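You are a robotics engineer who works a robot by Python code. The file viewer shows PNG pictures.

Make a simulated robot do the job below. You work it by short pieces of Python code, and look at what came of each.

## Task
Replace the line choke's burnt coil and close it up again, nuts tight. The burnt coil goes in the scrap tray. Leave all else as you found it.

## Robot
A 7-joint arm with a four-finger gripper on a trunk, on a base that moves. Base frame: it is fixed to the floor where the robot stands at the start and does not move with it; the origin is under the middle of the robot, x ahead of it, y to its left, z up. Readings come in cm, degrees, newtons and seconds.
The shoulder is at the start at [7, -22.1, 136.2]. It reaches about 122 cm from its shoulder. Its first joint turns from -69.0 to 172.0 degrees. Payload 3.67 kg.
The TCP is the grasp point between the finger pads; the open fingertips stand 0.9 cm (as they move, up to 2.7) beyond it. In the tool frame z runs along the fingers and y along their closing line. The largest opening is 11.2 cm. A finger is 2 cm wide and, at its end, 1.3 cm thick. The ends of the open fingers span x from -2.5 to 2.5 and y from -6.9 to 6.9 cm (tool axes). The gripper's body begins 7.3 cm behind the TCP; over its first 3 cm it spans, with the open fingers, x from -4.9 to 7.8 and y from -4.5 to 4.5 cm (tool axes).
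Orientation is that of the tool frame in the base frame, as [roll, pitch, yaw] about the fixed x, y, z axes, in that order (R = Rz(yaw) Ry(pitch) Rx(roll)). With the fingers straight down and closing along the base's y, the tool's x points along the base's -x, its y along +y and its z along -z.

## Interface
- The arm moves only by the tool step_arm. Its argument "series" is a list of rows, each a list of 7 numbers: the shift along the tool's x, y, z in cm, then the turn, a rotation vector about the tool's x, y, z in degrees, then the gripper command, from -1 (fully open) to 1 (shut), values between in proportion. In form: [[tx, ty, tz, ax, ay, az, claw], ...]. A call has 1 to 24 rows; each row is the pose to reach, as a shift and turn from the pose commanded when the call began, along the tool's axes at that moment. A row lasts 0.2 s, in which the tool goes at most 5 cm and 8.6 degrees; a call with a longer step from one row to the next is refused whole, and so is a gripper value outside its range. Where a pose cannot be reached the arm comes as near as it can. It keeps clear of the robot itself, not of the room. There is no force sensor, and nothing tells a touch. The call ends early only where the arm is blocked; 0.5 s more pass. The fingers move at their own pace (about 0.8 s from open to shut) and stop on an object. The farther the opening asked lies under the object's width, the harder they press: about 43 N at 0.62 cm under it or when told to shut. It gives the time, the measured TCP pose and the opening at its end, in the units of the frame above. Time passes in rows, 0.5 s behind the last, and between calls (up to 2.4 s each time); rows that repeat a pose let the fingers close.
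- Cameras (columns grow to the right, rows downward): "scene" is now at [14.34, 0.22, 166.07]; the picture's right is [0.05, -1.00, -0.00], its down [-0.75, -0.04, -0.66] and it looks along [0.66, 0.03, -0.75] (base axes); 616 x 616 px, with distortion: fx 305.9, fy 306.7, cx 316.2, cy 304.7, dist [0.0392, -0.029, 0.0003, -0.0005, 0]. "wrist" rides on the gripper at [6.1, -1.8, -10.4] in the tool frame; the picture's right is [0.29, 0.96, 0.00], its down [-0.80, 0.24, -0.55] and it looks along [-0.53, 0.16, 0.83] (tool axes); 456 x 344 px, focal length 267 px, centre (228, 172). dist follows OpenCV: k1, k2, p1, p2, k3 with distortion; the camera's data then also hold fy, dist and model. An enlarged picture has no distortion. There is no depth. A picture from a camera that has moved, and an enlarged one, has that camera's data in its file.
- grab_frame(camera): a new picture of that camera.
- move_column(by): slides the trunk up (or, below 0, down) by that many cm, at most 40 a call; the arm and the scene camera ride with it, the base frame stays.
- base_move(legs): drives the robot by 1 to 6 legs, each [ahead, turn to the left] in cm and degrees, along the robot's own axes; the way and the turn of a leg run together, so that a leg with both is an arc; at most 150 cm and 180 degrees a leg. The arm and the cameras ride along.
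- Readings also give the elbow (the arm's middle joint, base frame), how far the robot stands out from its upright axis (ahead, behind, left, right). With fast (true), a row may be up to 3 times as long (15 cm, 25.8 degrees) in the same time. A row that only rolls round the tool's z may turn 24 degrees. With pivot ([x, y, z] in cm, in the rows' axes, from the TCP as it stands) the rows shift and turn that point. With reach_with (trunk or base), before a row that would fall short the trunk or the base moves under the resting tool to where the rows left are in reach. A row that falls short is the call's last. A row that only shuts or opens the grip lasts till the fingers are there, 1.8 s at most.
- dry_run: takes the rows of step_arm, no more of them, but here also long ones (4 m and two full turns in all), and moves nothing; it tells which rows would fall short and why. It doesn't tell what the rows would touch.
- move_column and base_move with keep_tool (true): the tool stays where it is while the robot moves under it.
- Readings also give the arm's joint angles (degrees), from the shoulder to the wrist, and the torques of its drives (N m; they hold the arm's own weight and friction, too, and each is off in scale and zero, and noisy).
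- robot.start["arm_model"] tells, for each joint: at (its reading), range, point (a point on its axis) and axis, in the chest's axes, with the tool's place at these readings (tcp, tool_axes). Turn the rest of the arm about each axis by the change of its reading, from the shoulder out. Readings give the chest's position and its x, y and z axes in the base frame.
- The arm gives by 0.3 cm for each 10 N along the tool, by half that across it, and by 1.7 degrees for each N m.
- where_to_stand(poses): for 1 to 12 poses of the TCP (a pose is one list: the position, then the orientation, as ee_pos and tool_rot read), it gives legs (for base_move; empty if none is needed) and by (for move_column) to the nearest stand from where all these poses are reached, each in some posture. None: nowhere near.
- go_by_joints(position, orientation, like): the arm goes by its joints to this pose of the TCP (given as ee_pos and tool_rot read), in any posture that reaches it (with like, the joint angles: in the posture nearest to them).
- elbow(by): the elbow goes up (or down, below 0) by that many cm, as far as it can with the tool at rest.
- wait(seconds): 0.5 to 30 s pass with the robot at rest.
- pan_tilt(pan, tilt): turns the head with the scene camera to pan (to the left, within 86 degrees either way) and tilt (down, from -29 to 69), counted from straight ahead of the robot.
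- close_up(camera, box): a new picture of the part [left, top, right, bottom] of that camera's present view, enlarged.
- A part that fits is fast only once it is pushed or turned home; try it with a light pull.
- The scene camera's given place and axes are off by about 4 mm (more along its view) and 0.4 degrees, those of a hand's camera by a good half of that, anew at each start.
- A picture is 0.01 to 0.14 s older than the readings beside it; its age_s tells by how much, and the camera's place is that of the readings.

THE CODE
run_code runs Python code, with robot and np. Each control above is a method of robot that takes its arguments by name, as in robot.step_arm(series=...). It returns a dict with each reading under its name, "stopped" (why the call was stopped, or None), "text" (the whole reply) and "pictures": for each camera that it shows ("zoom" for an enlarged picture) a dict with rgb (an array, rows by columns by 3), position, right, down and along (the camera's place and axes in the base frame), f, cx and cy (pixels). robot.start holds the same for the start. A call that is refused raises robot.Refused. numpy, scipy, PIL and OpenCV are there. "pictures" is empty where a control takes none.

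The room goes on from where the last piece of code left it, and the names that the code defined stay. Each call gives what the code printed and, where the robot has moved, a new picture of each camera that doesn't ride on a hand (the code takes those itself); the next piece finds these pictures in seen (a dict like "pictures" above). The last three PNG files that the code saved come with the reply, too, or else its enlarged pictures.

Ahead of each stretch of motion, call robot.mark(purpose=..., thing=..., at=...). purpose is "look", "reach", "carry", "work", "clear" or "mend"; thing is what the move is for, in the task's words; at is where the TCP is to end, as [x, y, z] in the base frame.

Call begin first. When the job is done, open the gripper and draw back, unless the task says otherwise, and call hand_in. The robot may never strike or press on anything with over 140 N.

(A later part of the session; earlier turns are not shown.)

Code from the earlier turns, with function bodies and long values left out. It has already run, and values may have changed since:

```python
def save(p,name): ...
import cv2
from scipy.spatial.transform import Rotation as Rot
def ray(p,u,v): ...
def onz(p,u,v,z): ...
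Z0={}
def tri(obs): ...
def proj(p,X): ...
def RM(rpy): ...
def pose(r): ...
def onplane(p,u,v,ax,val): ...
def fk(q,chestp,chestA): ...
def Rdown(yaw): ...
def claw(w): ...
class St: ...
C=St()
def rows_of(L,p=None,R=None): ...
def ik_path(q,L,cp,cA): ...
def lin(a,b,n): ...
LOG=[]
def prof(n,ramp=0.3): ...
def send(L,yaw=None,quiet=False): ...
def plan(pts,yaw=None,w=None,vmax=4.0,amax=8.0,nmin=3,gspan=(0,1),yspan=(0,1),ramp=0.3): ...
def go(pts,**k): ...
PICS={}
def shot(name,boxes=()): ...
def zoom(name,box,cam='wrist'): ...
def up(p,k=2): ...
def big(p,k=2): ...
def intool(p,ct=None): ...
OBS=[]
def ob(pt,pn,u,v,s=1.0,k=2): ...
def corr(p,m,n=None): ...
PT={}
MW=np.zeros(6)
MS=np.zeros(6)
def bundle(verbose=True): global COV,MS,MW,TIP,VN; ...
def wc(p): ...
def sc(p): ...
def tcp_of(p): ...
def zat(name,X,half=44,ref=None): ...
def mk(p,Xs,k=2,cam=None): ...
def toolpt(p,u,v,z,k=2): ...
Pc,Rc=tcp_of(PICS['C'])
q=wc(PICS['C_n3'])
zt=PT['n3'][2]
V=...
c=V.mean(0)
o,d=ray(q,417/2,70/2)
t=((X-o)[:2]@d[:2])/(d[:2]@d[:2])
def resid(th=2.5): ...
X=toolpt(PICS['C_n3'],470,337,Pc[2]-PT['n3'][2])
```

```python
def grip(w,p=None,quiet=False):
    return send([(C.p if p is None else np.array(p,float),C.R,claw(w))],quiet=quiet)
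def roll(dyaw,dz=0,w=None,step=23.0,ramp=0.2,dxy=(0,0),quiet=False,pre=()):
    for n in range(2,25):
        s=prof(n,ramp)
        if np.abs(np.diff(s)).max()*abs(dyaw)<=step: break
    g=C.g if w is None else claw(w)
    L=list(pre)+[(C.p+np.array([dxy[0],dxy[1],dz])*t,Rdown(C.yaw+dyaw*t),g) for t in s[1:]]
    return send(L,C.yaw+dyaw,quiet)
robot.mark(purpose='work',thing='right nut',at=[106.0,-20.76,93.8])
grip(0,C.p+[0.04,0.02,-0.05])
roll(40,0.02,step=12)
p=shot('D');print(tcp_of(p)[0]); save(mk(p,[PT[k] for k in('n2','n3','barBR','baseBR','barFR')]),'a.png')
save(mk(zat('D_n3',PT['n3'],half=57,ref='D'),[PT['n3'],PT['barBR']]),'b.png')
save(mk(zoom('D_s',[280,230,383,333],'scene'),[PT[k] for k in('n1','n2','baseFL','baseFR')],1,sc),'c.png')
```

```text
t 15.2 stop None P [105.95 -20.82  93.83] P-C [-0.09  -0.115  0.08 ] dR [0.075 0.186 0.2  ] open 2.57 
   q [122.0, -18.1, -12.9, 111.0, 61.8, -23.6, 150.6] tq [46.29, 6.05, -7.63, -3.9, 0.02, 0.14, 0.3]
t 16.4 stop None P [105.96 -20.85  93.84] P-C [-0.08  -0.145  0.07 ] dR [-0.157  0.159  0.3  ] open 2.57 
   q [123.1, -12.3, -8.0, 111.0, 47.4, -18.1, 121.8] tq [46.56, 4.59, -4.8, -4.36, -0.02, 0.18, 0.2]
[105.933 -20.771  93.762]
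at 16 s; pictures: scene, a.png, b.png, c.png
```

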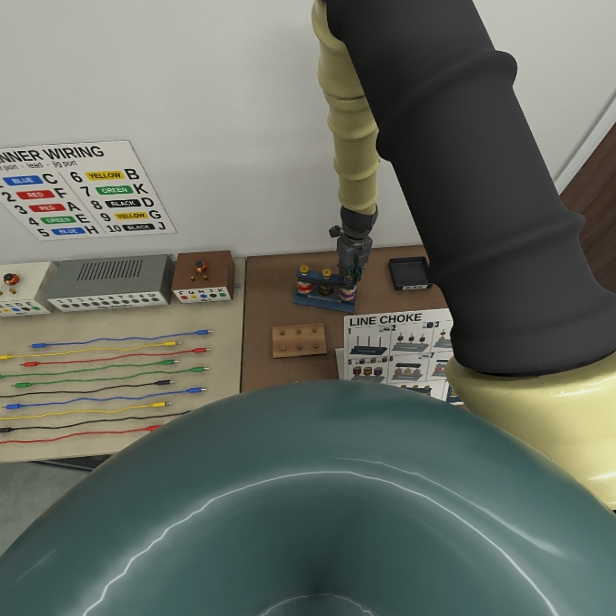

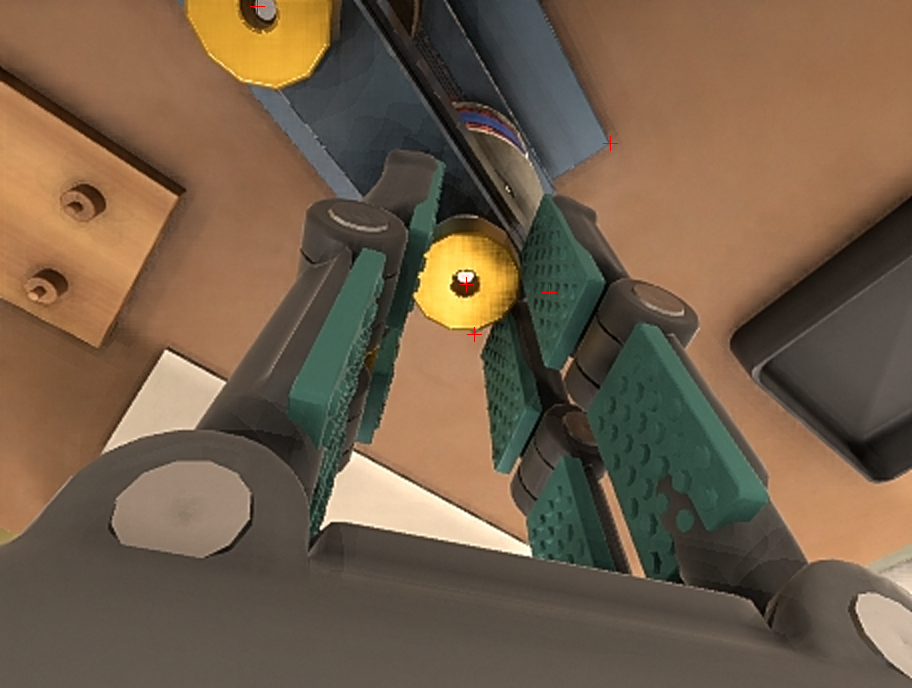

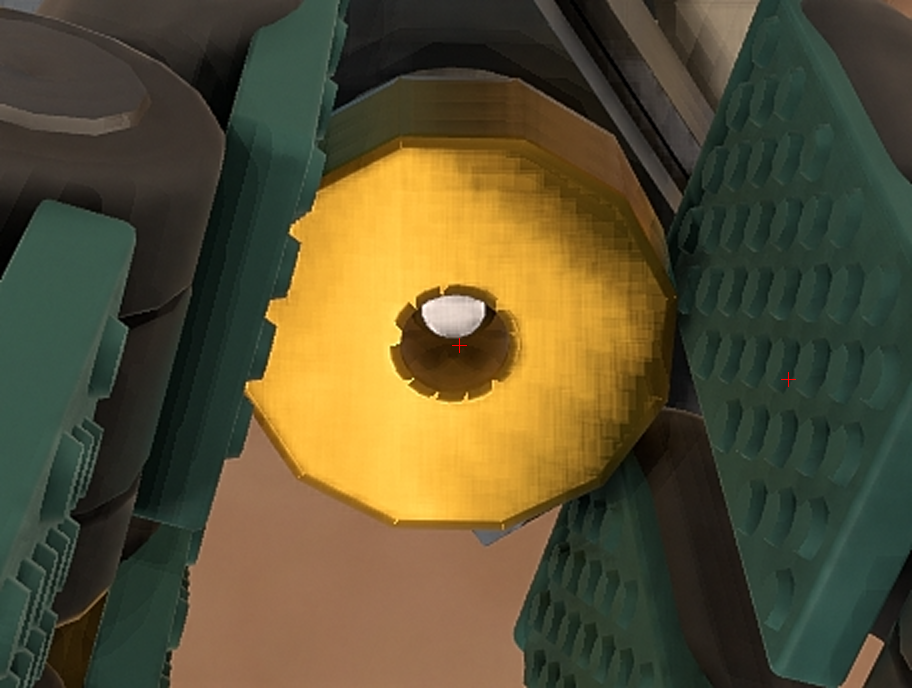

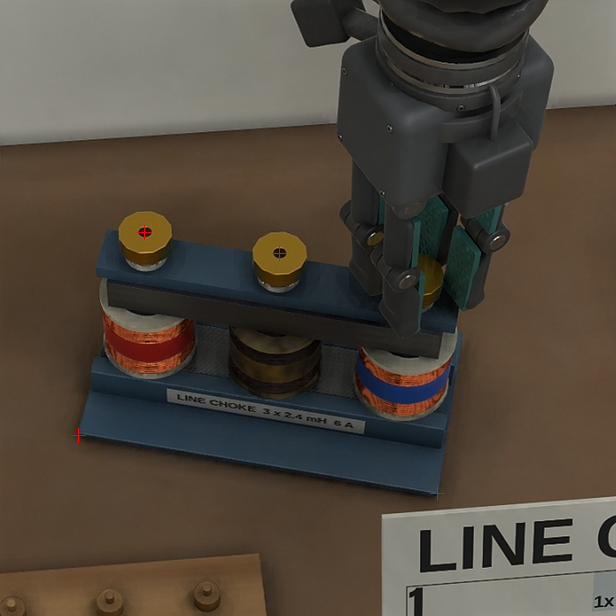

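```python
def dry_roll(dyaw,n=12):
    L=[(C.p,Rdown(C.yaw+dyaw*t),C.g) for t in np.linspace(0,1,n+1)[1:]]
    return robot.dry_run(series=rows_of(L))['text']
for d in (290,310,330,360): print(d,dry_roll(d))
```

```text
290 would fall short: row 8, 9, 10, 11, 12 (row 8: the arm would meet the robot's body; short by 0.0 cm and 100.0 degrees; another posture of the arm reaches the last pose; with reach_with the robot looks for a place from which the rows are in reach)
310 would fall short: row 7, 8, 9, 10, 11, 12 (row 7: the arm would meet the robot's body; short by 0.1 cm and 113.0 degrees; another posture of the arm reaches the last pose; with reach_with the robot looks for a place from which the rows are in reach)
330 would fall short: row 7, 8, 9, 10, 11 (row 7: the arm would meet the robot's body; short by 0.1 cm and 101.0 degrees; another posture of the arm reaches the last pose; with reach_with the robot looks for a place from which the rows are in reach)
360 would fall short: row 7, 8, 9, 10 (row 7: the arm would meet the robot's body; short by 0.1 cm and 83.0 degrees; another posture of the arm reaches the last pose; with reach_with the robot looks for a place from which the rows are in reach)
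at 16 s; pictures: scene
```

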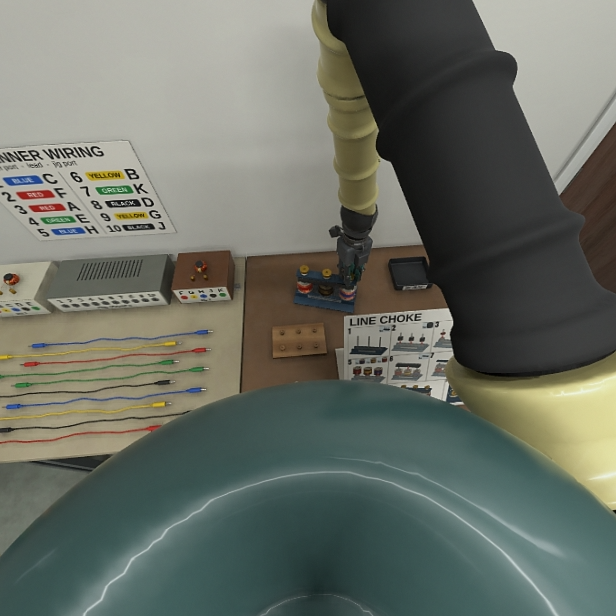

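```python
for d in (120,150,170,179,190,200,220): print(d,dry_roll(d,24)[:200])
L=[[0,0,0,0,0,-a,1] for a in np.linspace(0,290,25)[1:]]
print(robot.dry_run(series=L)['text'])
print(C.r['text'])
```

```text
120 every row is in reach
150 every row is in reach
170 every row is in reach
179 every row is in reach
190 would fall short: row 23, 24 (row 23: the arm would meet the robot's body; short by 0.1 cm and 112.0 degrees; another posture of the arm reaches the last pose; with reach_with the robot looks for a pl
200 would fall short: row 22, 23, 24 (row 22: the arm would meet the robot's body; short by 0.0 cm and 110.0 degrees; another posture of the arm reaches the last pose; with reach_with the robot looks for 
220 would fall short: row 20, 21, 22, 23, 24 (row 20: the arm would meet the robot's body; short by 0.0 cm and 111.0 degrees; another posture of the arm reaches the last pose; with reach_with the robot lo
every row is in reach
clock: 16.4
ee_pos: [105.96, -20.85, 93.84]
tool_rot: [179.9, 0.2, 18.3]
opening: 2.57
joint angles: [123.1, -12.3, -8.0, 111.0, 47.4, -18.1, 121.8]
joint torques: [46.56, 4.59, -4.8, -4.36, -0.02, 0.18, 0.2]
elbow: [91.15, -11.5, 161.01]
joints allow a turn about the tool's z of: [60.0, -360.0]
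trunk travel left (down, up): [-81.0, 3.0]
robot x, y, heading: [39.54, -0.03, 0.0]
stands out: [74.2, 28.0, 30.0, 30.2]
chest position: [39.52, -0.01, 136.09]
chest axes: [[1.0, 0.0008, -0.0001], [-0.0008, 1.0, 0.0003], [0.0001, -0.0003, 1.0]]
head pan, tilt: [-10.0, 56.9]
at 16 s; pictures: scene
```

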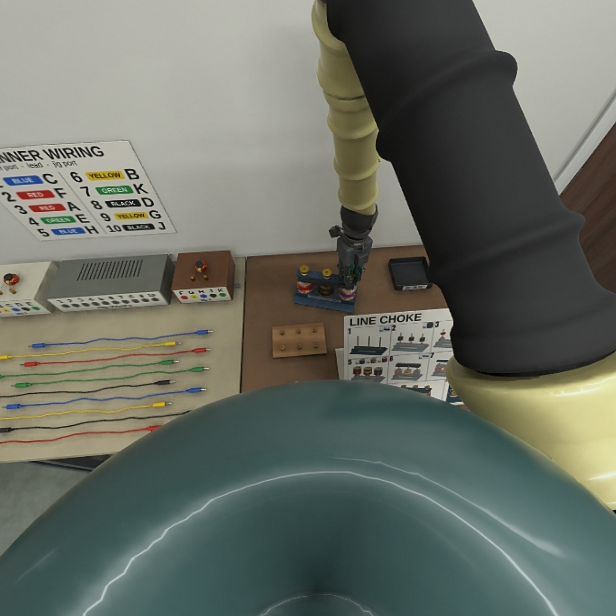

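```python
def rows_of(L,p=None,R=None):
    p=C.p if p is None else p; R=C.R if R is None else R
    out=[];prev=np.zeros(3)
    for pp,RR,g in L:
        rv=Rot.from_matrix(R.T@RR).as_rotvec(degrees=True);a=np.linalg.norm(rv)
        if a>1e-6:
            c=[rv*(a+360*k)/a for k in(-2,-1,0,1)]
        else:
            c=[np.array([0,0,360.*k]) for k in(-1,0,1)]
        rv=min(c,key=lambda x:np.linalg.norm(x-prev));prev=rv
        out.append([*map(float,R.T@(np.array(pp)-p)),*map(float,rv),float(g)])
    return out
print(dry_roll(302))
r=roll(302,0.15); print(r["joints allow a turn about the tool's z of"] if "joints allow a turn about the tool's z of" in r else r.keys(), r['elbow'])
p=shot('E');print(tcp_of(p)[0]); save(mk(p,[PT[k] for k in('n2','n3','barBR','baseBR','barFR')]),'a.png')
save(mk(zat('E_n3',PT['n3'],half=57,ref='E'),[PT['n3'],PT['s3']]),'b.png')
save(mk(zoom('E_s',[280,230,383,333],'scene'),[PT[k] for k in('n1','n2','n3','baseFL','baseFR')],1,sc),'c.png')
```

```text
every row is in reach
t 20.0 stop None P [106.01 -20.67  93.95] P-C [-0.03   0.035  0.03 ] dR [-0.077  0.064  0.3  ] open 2.57 
   q [118.5, 24.7, 22.6, 111.1, -74.9, -32.8, -78.5] tq [45.6, -4.02, 8.37, -4.28, -0.24, -0.43, 0.27]
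[360.0, -90.0] [90.51, -42.22, 156.04]
[106.008 -20.636  94.006]
at 20 s; pictures: scene, a.png, b.png, c.png
```

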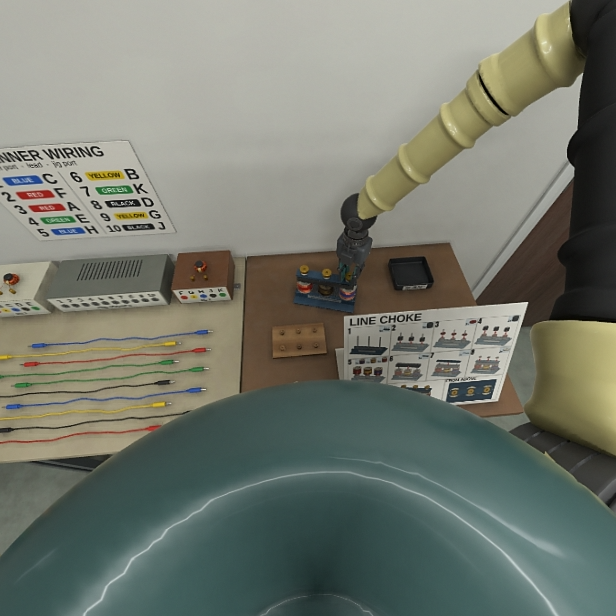

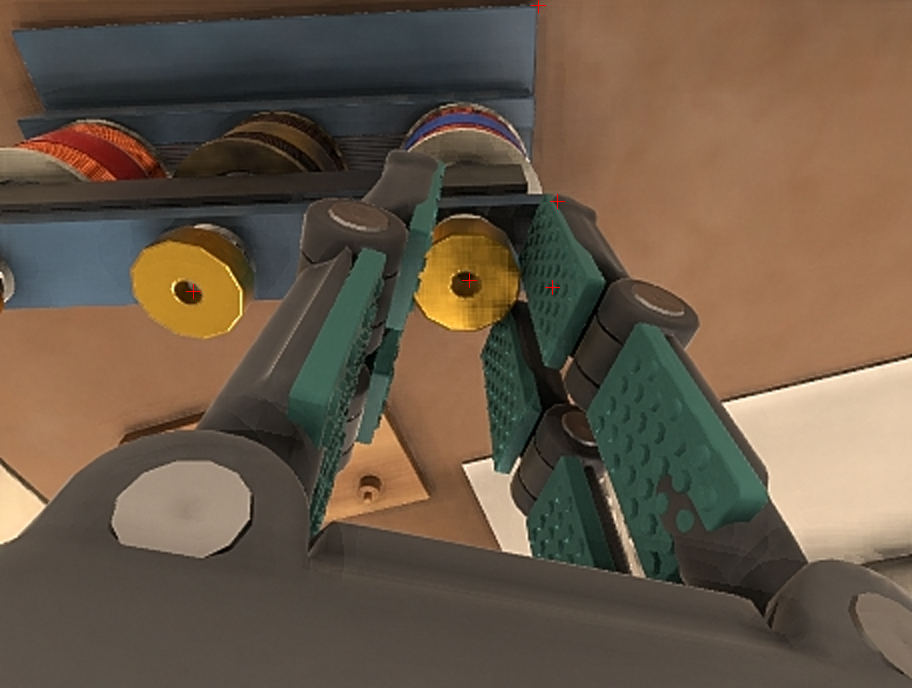

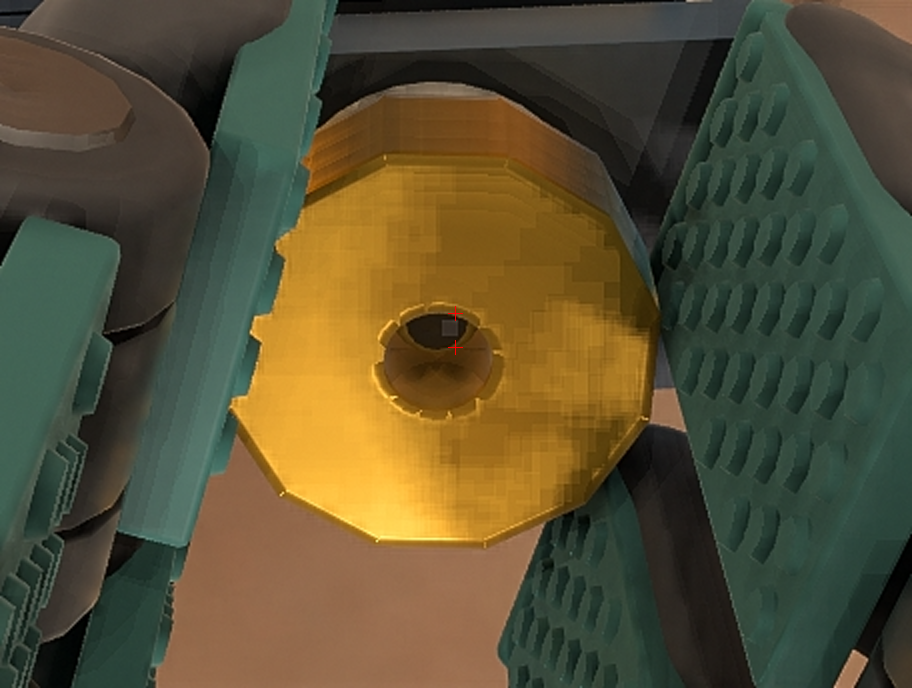

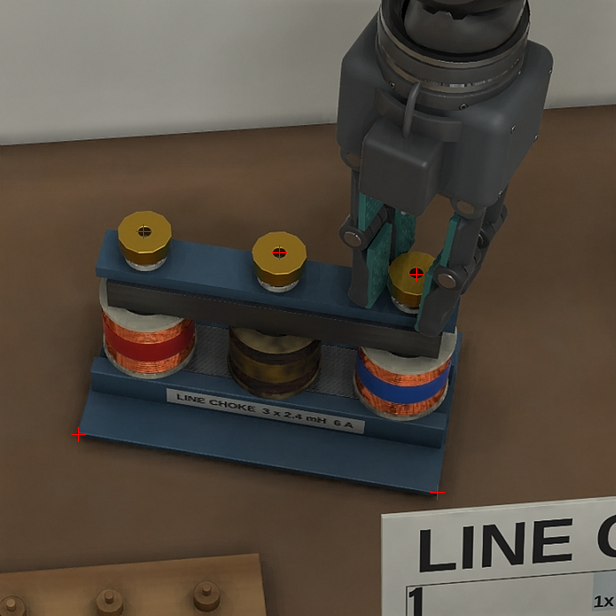

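```python
def back(dyaw,w=3.7,dz=0,dxy=(0,0)):
    return roll(dyaw,dz,w=w,pre=[(C.p,C.R,claw(w))],dxy=dxy,step=23.5,ramp=0.12)
def stroke(dyaw,dz,dxy=(0,0)):
    return roll(dyaw,dz,w=0,pre=[(C.p,C.R,1.0)],dxy=dxy,step=23.5,ramp=0.15)
NB=[176,100,290,186]
back(-330,dz=-0.05,dxy=(-0.03,-0.04))
p=shot('F0');zoom('F0_n',NB)
r=stroke(390,0.2);print(r['elbow'])
p=shot('F');print(tcp_of(p)[0]); save(mk(p,[PT[k] for k in('n2','n3','barBR','baseBR','barFR')]),'a.png')
save(mk(PICS['F0_n'],[PT['n3'],PT['s3']]),'b.png')
save(mk(zoom('F_n',NB),[PT['n3'],PT['s3']]),'c.png')
```

```text
t 24.0 stop None P [105.99 -20.88  93.9 ] P-C [-0.02  -0.135  0.03 ] dR [ 0.018  0.098 -0.2  ] open 3.74 
   q [122.5, -15.4, -10.6, 111.1, 56.4, -20.8, 142.8] tq [47.03, 4.73, -5.82, -4.37, -0.06, 0.03, 0.21]
t 28.9 stop None P [105.86 -20.67  94.15] P-C [-0.15   0.075  0.08 ] dR [-0.059 -0.128  0.3  ] open 2.55 
   q [116.1, 29.6, 27.9, 111.2, -80.3, -38.6, -136.2] tq [46.05, -3.82, 10.72, -1.02, 0.22, -0.25, 0.26]
[89.29, -46.33, 153.51]
[105.958 -20.715  94.176]
at 29 s; pictures: scene, a.png, b.png, c.png
```

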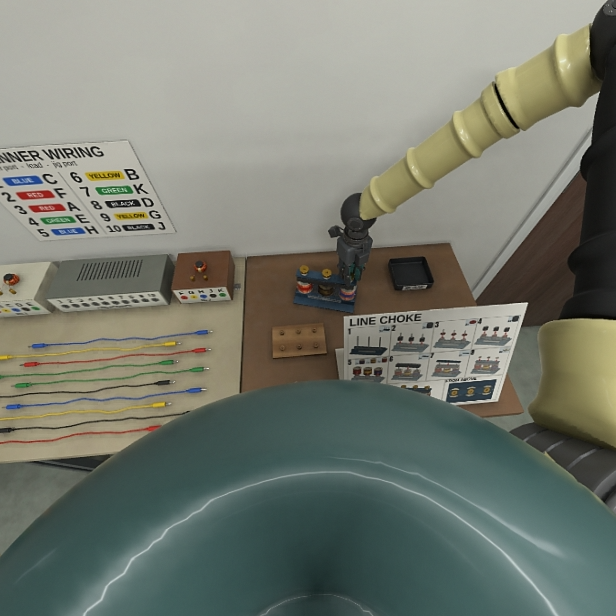

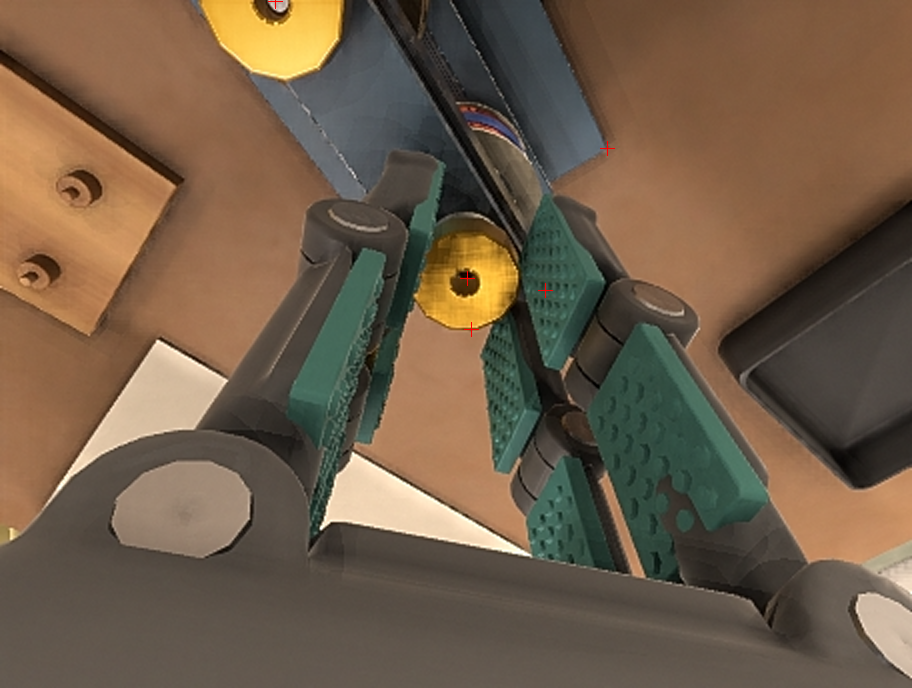

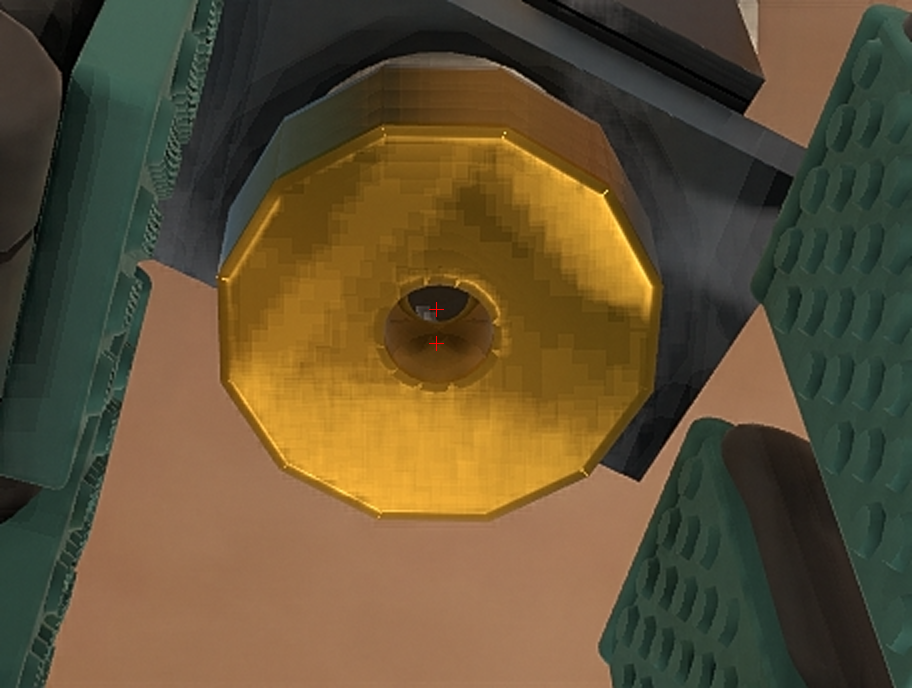

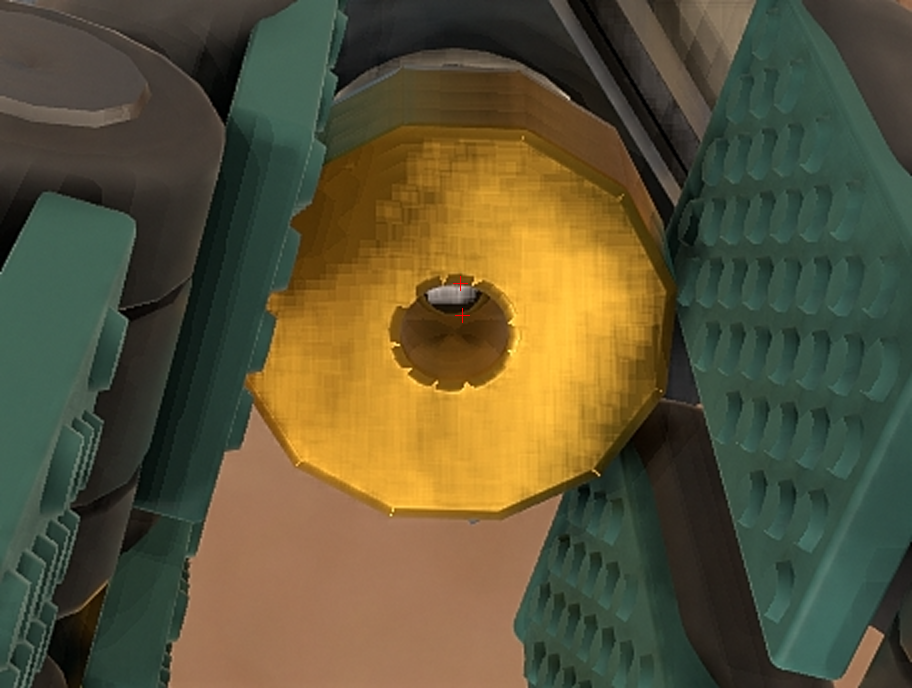

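```python
go([C.p+[0,0,0.28]],nmin=2)
p=shot('G');print(tcp_of(p)[0])
save(mk(zoom('G_n',NB),[PT['n3'],PT['s3']]),'a.png')
save(mk(zoom('G_s',[280,230,383,333],'scene'),[PT[k] for k in('n1','n2','n3','baseFL','baseFR')],1,sc),'b.png')
```

```text
t 29.5 stop None P [105.86 -20.67  94.15] P-C [-0.15   0.075 -0.2  ] dR [-0.059 -0.128  0.3  ] open 2.55 
   q [116.2, 29.6, 27.8, 111.3, -80.4, -38.5, -136.2] tq [50.82, -2.6, 10.3, -2.43, -0.02, -1.38, 0.25]
[105.961 -20.724  94.174]
at 30 s; pictures: scene, a.png, b.png
```

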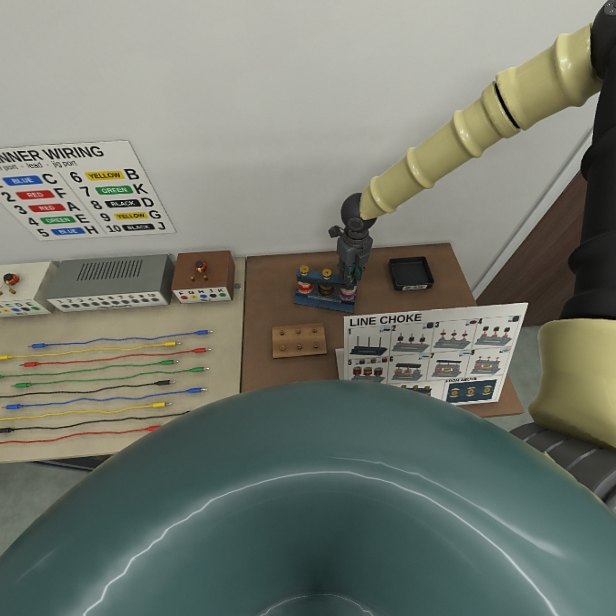

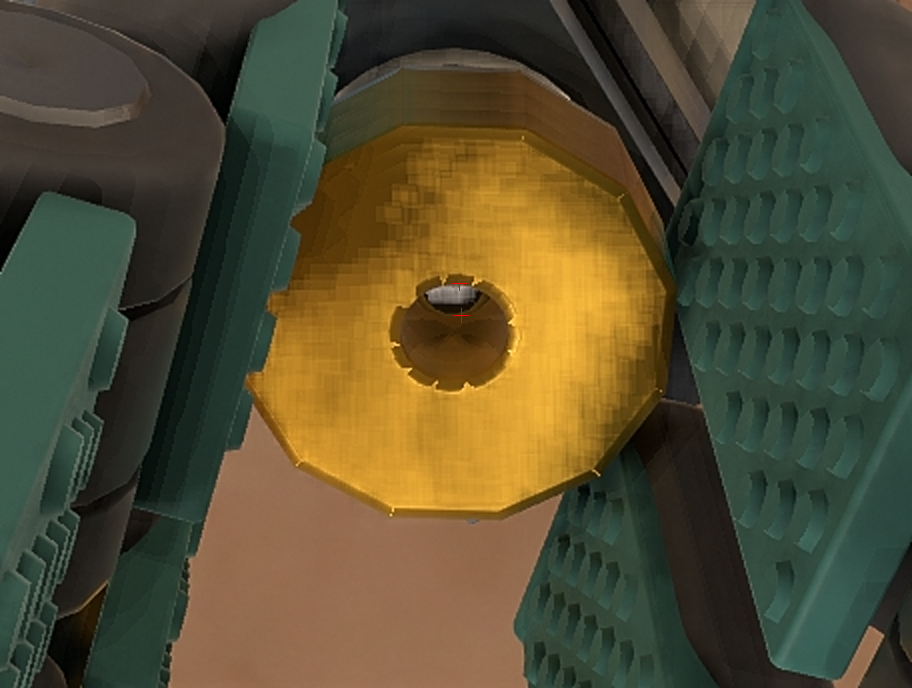

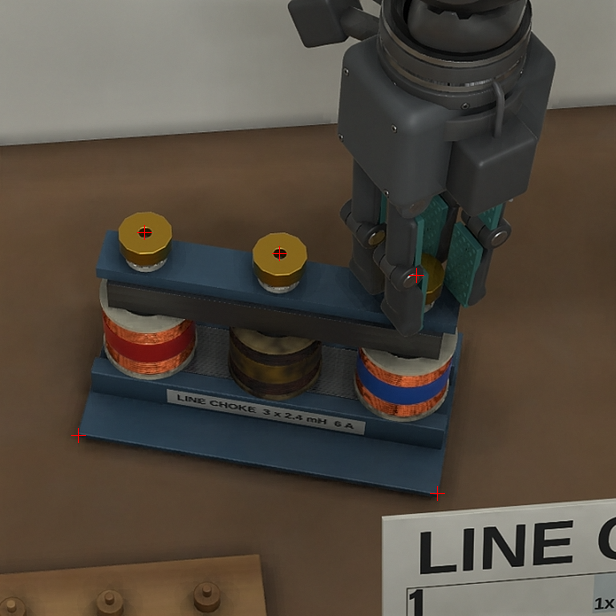

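```python
C_z=C.p[2]
r=roll(-330,-0.06,w=3.7,pre=[(C.p+[0,0,-0.25],C.R,1.0),(C.p+[0,0,-0.25],C.R,claw(3.7))],step=23.5,ramp=0.12) if False else None
p0=C.p+np.array([0,0,-0.24])
s=prof(16,0.12)
send([(p0,C.R,claw(3.7))]+[(p0,Rdown(C.yaw-300*t),claw(3.7)) for t in s[1:]],C.yaw-300)
p=shot('H0');zoom('H0_n',NB)
r=stroke(300,0.38);print(r['elbow'])
p=shot('H');print(tcp_of(p)[0]); save(mk(PICS['H0'],[PT[k] for k in('n2','n3','barBR','baseBR','barFR')]),'a.png')
save(mk(PICS['H0_n'],[PT['n3'],PT['s3']]),'b.png')
save(mk(zoom('H_n',NB),[PT['n3'],PT['s3']]),'c.png')
```

```text
t 33.3 stop None P [105.92 -20.89  94.19] P-C [-0.09  -0.145  0.08 ] dR [ 0.116  0.081 -0.4  ] open 3.72 
   q [124.2, -3.7, -1.4, 111.3, 14.5, -13.3, 88.6] tq [47.22, 1.79, -1.55, -4.65, 0.01, -0.12, 0.16]
t 37.2 stop None P [106.03 -20.68  94.23] P-C [ 0.02   0.065 -0.26 ] dR [-0.153 -0.163  0.4  ] open 2.59 
   q [115.7, 30.6, 29.1, 111.4, -81.4, -39.8, -135.8] tq [50.21, -3.61, 12.74, -4.36, -0.25, -0.3, 0.13]
[89.17, -46.74, 152.99]
[105.995 -20.706  94.371]
at 37 s; pictures: scene, a.png, b.png, c.png
```

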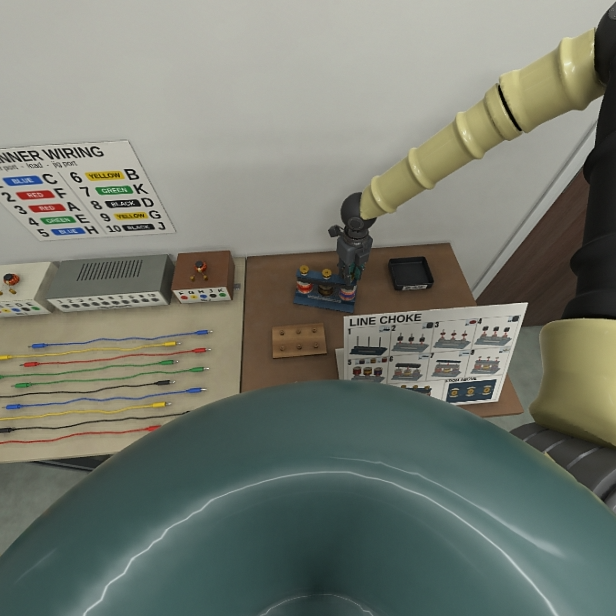

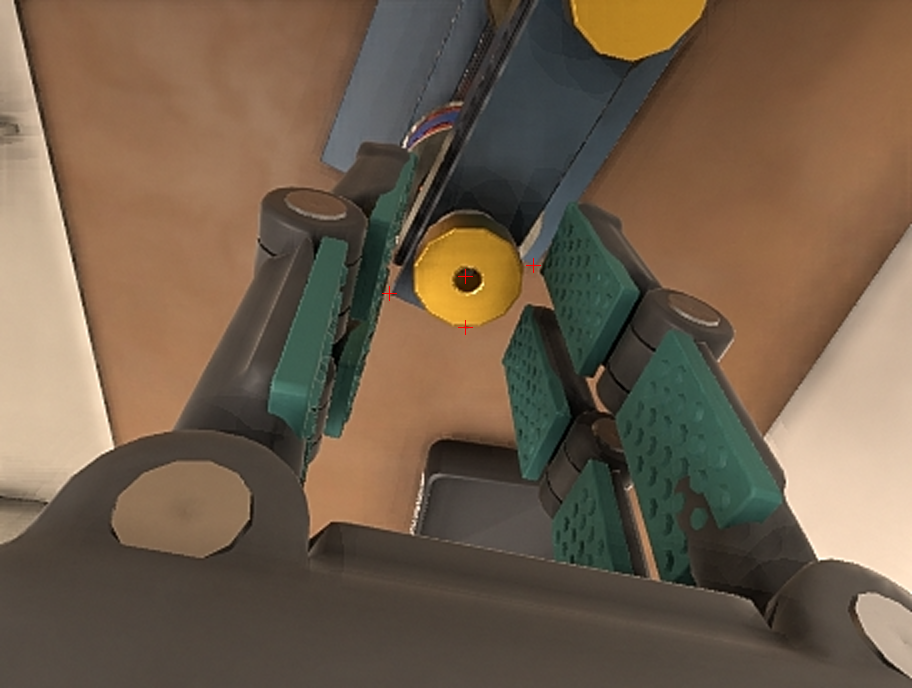

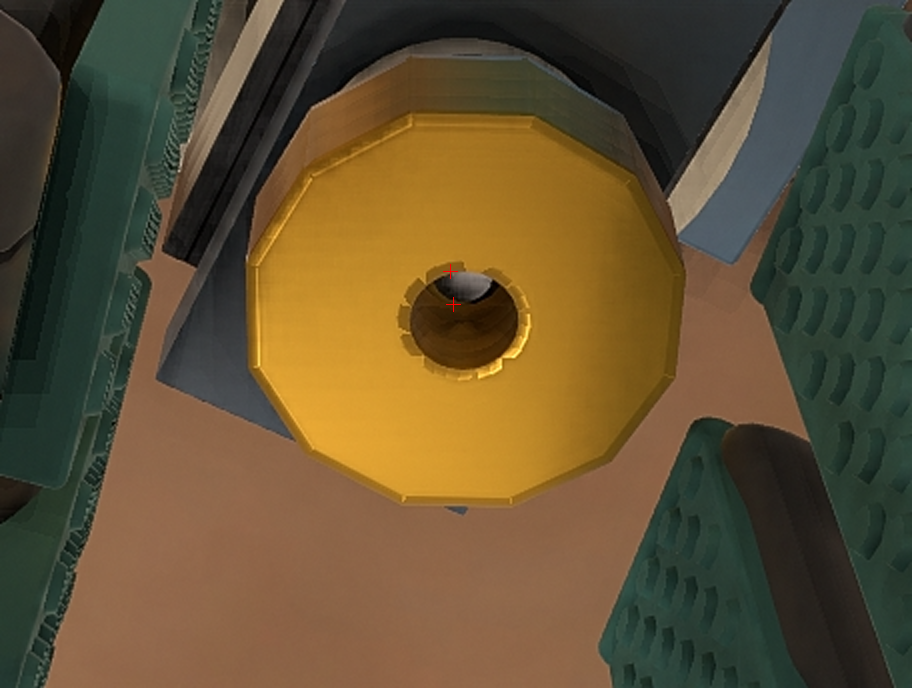

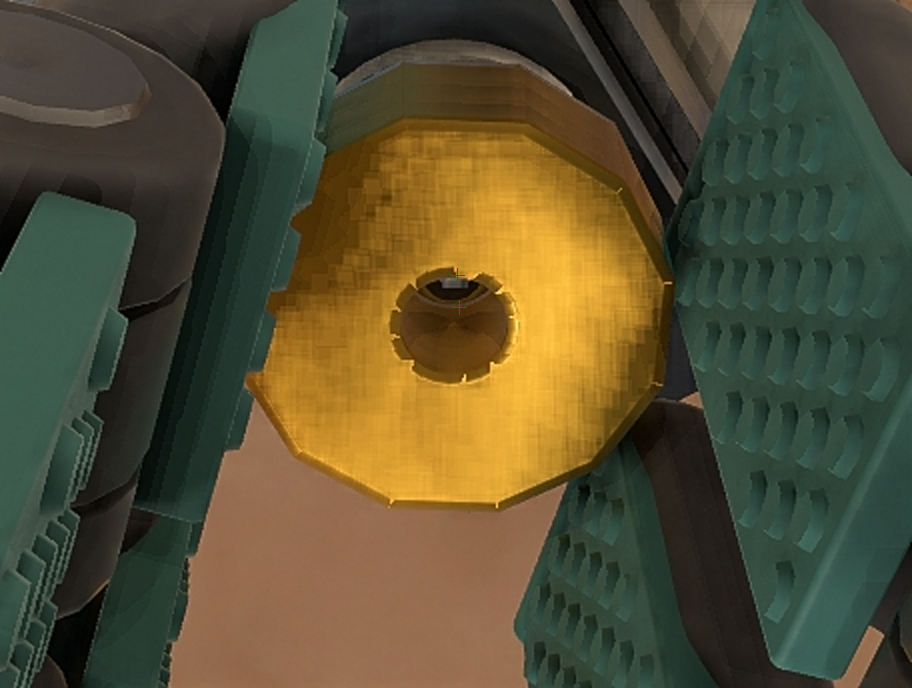

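```python
z=zoom('H_s',[296,258,356,298],'scene');save(z,'a.png')
save(cv2.resize(Z0['choke']['rgb'][140:270,140:430],None,fx=3.2,fy=3.2,interpolation=cv2.INTER_CUBIC),'b.png')
save(big(zoom('H_top',[200,85,276,142])),'c.png')
```

```text
at 37 s; pictures: a.png, b.png, c.png
```

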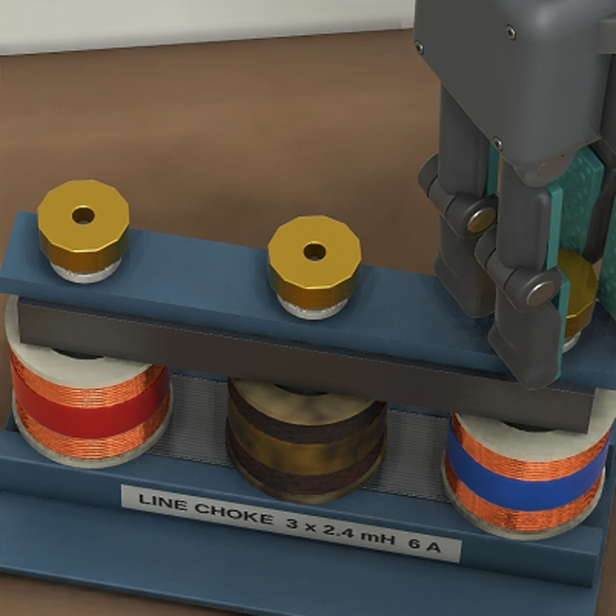

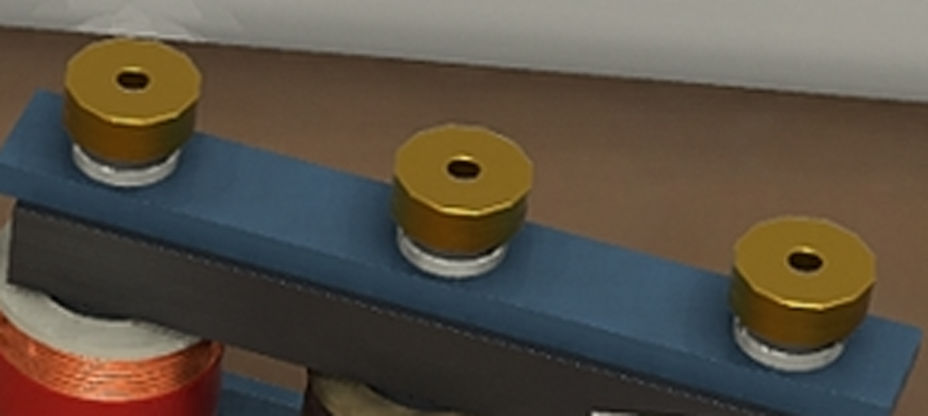

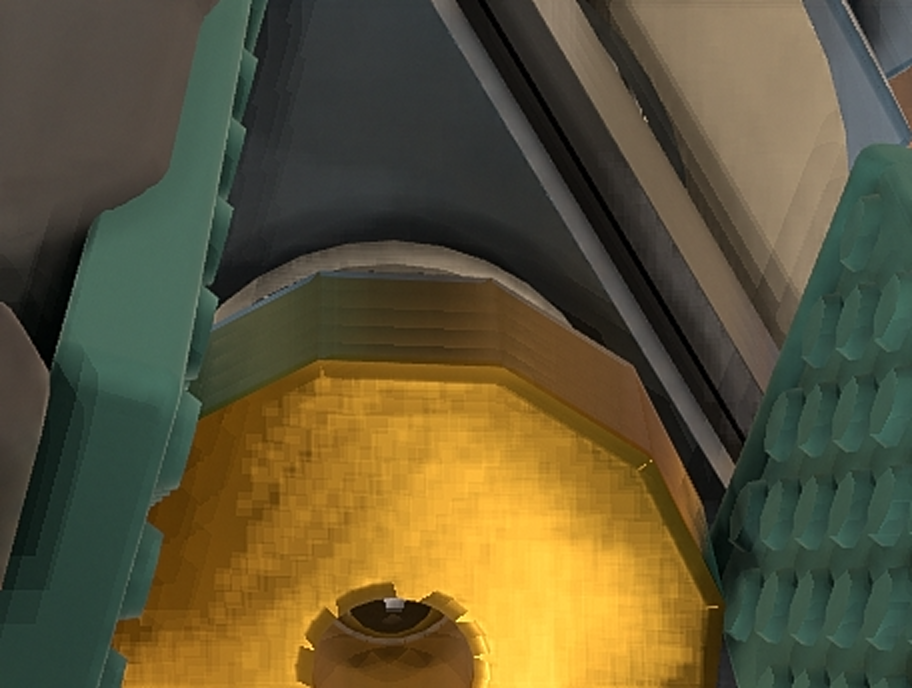

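```python
PITCH=0.15
def back2(dyaw,dz,w=3.7,dxy=(0,0),quiet=False):
    p0=C.p+np.array([0,0,dz])
    for n in range(2,24):
        s=prof(n,0.12)
        if np.abs(np.diff(s)).max()*abs(dyaw)<=23.5: break
    return send([(p0,C.R,claw(w))]+[(p0+np.array([*dxy,0])*t,Rdown(C.yaw+dyaw*t),claw(w)) for t in s[1:]],C.yaw+dyaw,quiet)
def zerr():
    p=shot('tmp'); return (tcp_of(p)[0][2]+C.P[2])/2-C.p[2]
turns=1032
bias=0.25
for i in range(5):
    back2(-390,-bias,quiet=True); e0=zerr()
    bias=0.2
    r=stroke(390,390/360*PITCH+bias);turns+=390
    e=zerr();print('turns',turns/360,'zerr',e0,e,'tq1',r['joint torques'][0])
    if not(r['joint torques'][0]>48 and e<-0.05): break
p=shot('I');print(tcp_of(p)[0])
save(mk(zoom('I_n',NB),[PT['n3'],PT['s3']]),'a.png')
save(mk(zoom('I_s',[280,230,383,333],'scene'),[PT[k] for k in('n1','n2','n3','baseFL','baseFR')],1,sc),'b.png')
```

```text
t 46.2 stop None P [105.88 -20.75  94.34] P-C [-0.13  -0.005 -0.263] dR [-0.059 -0.128  0.6  ] open 2.51 
   q [115.6, 31.0, 29.2, 111.4, -81.6, -39.8, -136.1] tq [49.28, -2.45, 10.95, -3.2, -0.16, -1.32, 0.35]
turns 3.95 zerr 0.016816296557109922 -0.21224533364416232 tq1 49.28
t 55.2 stop None P [106.05 -20.8   94.8 ] P-C [ 0.04  -0.055  0.035] dR [ 0.104 -0.282  0.4  ] open 2.58 
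   q [115.9, 31.4, 29.6, 111.7, -81.7, -40.2, -135.9] tq [44.62, -4.55, 9.93, -1.48, 0.29, -0.8, 0.17]
turns 5.033333333333333 zerr 0.060752317722318594 -0.013572807245878948 tq1 44.62
[105.822 -20.705  94.703]
at 55 s; pictures: scene, a.png, b.png
```

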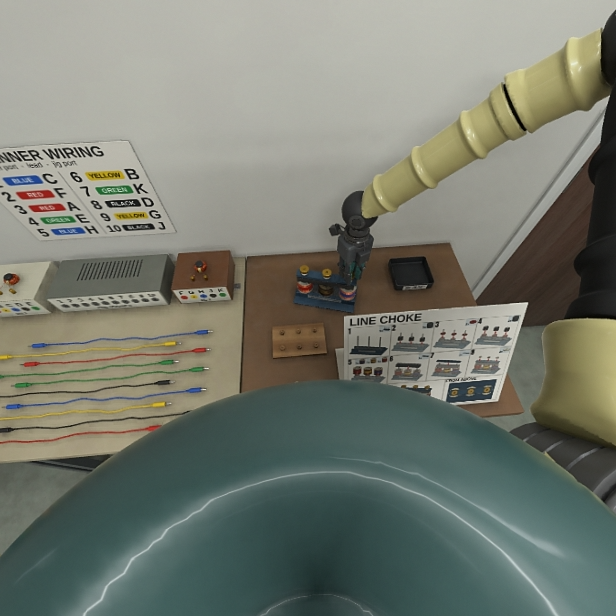

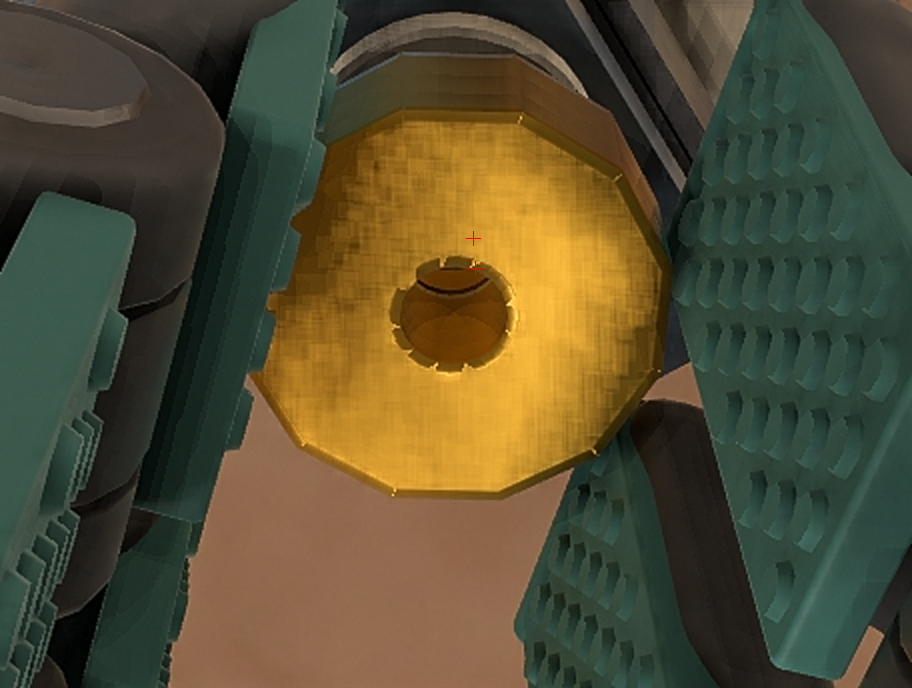

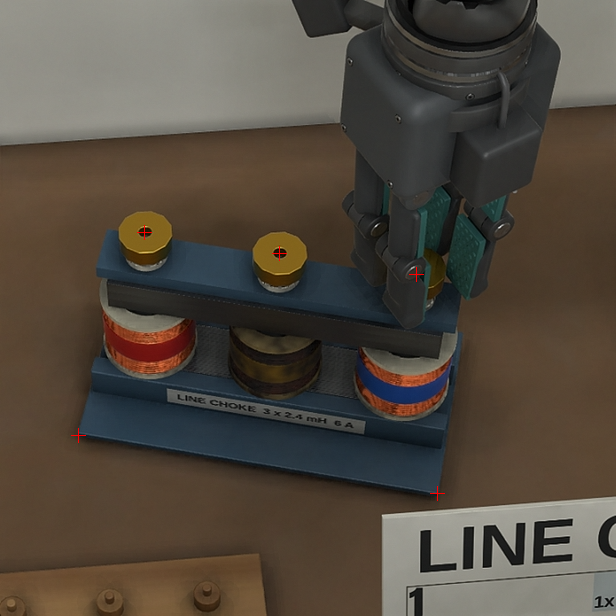

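```python
robot.mark(purpose='carry',thing='right nut',at=[95.3,-8.2,85.3])
b=PT['pB3']
try:
    go([C.p+[0,0,2.2],(102,-16,97.6),(96.3,-9.4,94.5),(b[0],b[1],89.0)],yaw=90,amax=23,yspan=(0.12,1),vmax=3)
except robot.Refused as e: print(e)
p=shot('J');print(tcp_of(p)[0]); save(mk(p,[PT[k] for k in('pB1','pB2','pB3','pF2','pF3','baseFR')]),'a.png')
save(mk(zoom('J_n',[176,80,290,186]),[PT['pB3']]),'b.png')
save(mk(zoom('J_s',[270,255,373,358],'scene'),[PT[k] for k in('n1','n2','s3','pB3')],1,sc),'c.png')
```

```text
row 5 steps farther than a row can; nothing moved
[105.822 -20.705  94.703]
at 55 s; pictures: scene, a.png, b.png, c.png
```

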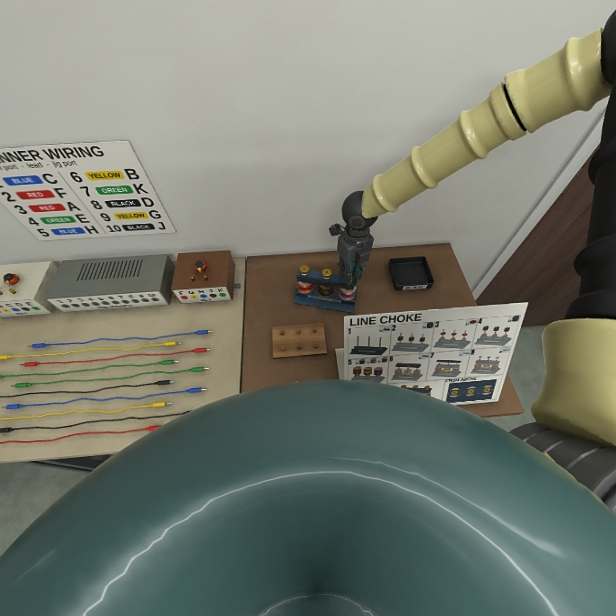

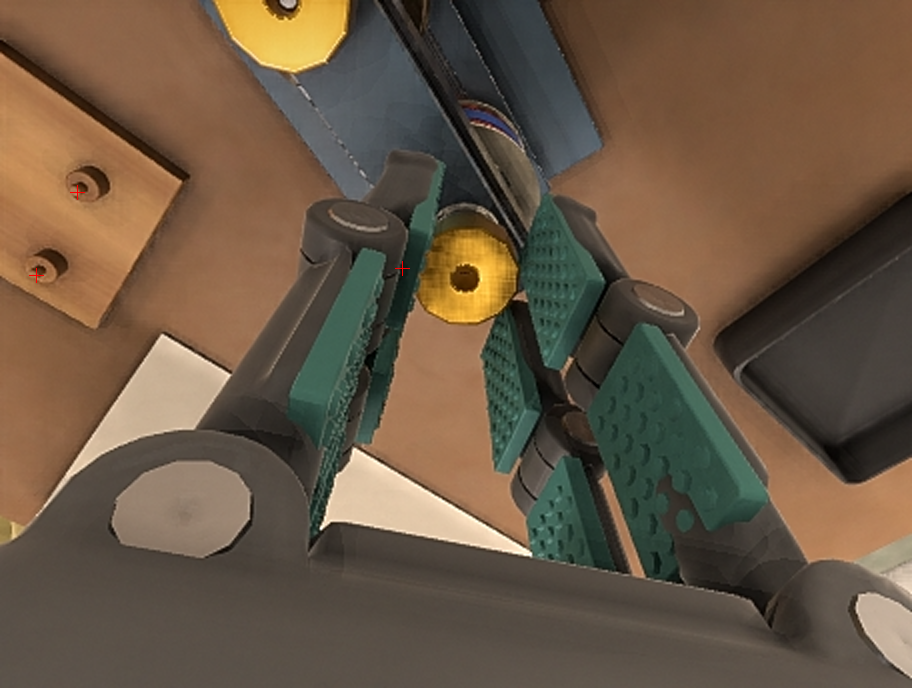

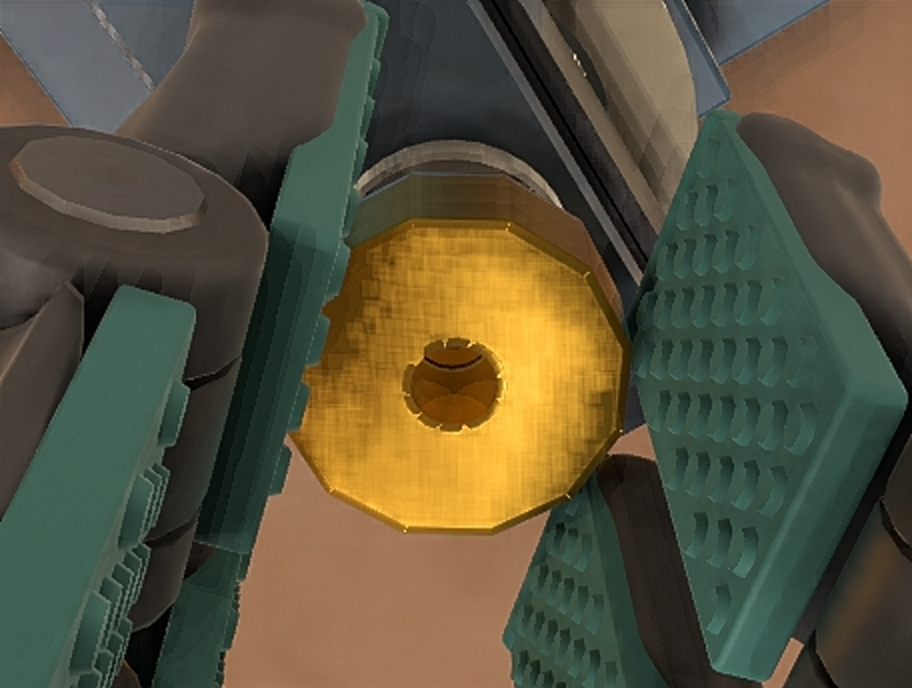

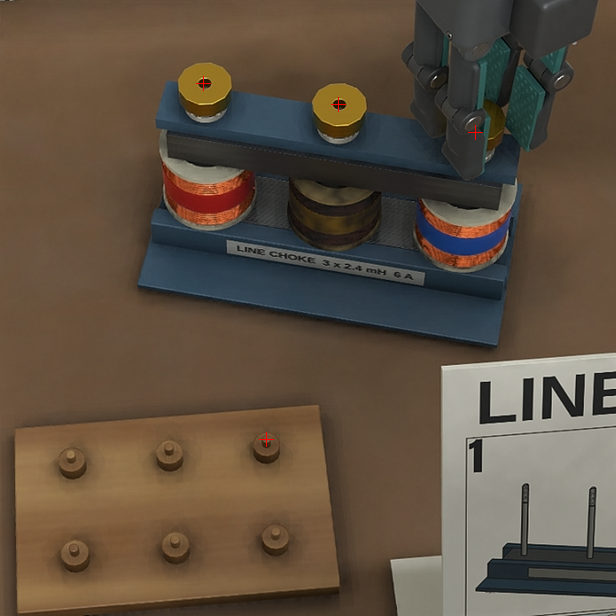

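```python
def send(L,yaw=None,quiet=False,fast=False):
    r=robot.step_arm(series=rows_of(L),fast=True) if fast else robot.step_arm(series=rows_of(L))
    C.p=np.array(L[-1][0],float);C.R=L[-1][1];C.g=L[-1][2]
    if yaw is not None: C.yaw=yaw
    C.r=r; P,R=pose(r); C.P,C.RM=P,R
    LOG.append((C.p.copy(),C.R.copy(),r))
    if not quiet or r['stopped']:
        print('t',r['clock'],'stop',r['stopped'],'P',P,'P-C',P-C.p,'dR',Rot.from_matrix(R@C.R.T).as_rotvec(degrees=True),'open',r['opening'],'\n   q',r['joint angles'],'tq',r['joint torques'],'elb',r['elbow'])
    if r['stopped']: raise RuntimeError(r['text'])
    return r
def go(pts,**k):
    quiet=k.pop('quiet',False);pre=k.pop('pre',[])
    L,Y=plan(pts,**k);fast=np.abs(np.diff(np.r_[C.yaw,Y])).max()>8.5
    L=list(pre)+L;Y=np.r_[[C.yaw]*len(pre),Y]
    m=int(np.ceil(len(L)/24));idx=np.array_split(np.arange(len(L)),m)
    for I in idx: r=send([L[i] for i in I],Y[I[-1]],quiet,fast)
    return r
path=[C.p+[0,0,2.2],(102,-16,97.6),(96.3,-9.4,94.5),(b[0],b[1],89.0)]
L,Y=plan(path,yaw=90,amax=20,yspan=(0.15,0.95),vmax=3,ramp=0.2)
print(np.c_[[l[0] for l in L],Y])
go(path,yaw=90,amax=20,yspan=(0.15,0.95),vmax=3,ramp=0.2)
p=shot('J');print(tcp_of(p)[0]); save(mk(p,[PT[k] for k in('pB1','pB2','pB3','pF2','pF3','baseFR')]),'a.png')
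save(mk(zoom('J_n',[176,80,290,186]),[PT['pB3']]),'b.png')
save(mk(zoom('J_s',[270,255,373,358],'scene'),[PT[k] for k in('n1','n2','s3','pB3')],1,sc),'c.png')
```

```text
[[106.01  -20.745  94.972 380.   ]
 [106.01  -20.745  95.522 380.   ]
 [106.01  -20.745  96.272 380.   ]
 [106.01  -20.745  96.884 380.   ]
 [105.851 -20.556  97.131 368.315]
 [105.229 -19.817  97.317 349.099]
 [104.303 -18.719  97.46  329.884]
 [103.251 -17.474  97.555 310.668]
 [102.252 -16.295  97.598 291.452]
 [101.351 -15.243  97.542 272.237]
 [100.324 -14.052  97.283 253.021]
 [ 99.243 -12.802  96.855 233.806]
 [ 98.199 -11.598  96.299 214.59 ]
 [ 97.284 -10.542  95.654 195.375]
 [ 96.591  -9.74   94.962 176.159]
 [ 96.19   -9.27   94.247 156.944]
 [ 95.885  -8.91   93.346 137.728]
 [ 95.625  -8.602  92.245 118.539]
 [ 95.44   -8.383  91.058 100.394]
 [ 95.347  -8.271  90.002  90.   ]
 [ 95.32   -8.239  89.274  90.   ]
 [ 95.317  -8.237  89.     90.   ]]
t 59.9 stop None P [95.28 -8.23 89.07] P-C [-0.037  0.007  0.07 ] dR [-0.2 -0.   0.1] open 2.58 
   q [121.2, -14.1, 8.1, 120.0, 9.1, -0.3, 97.0] tq [44.06, 6.34, -0.55, -0.88, -0.03, -0.02, 0.18] elb [91.37, -9.06, 159.02]
[95.264 -8.213 89.009]
at 60 s; pictures: scene, a.png, b.png, c.png
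```

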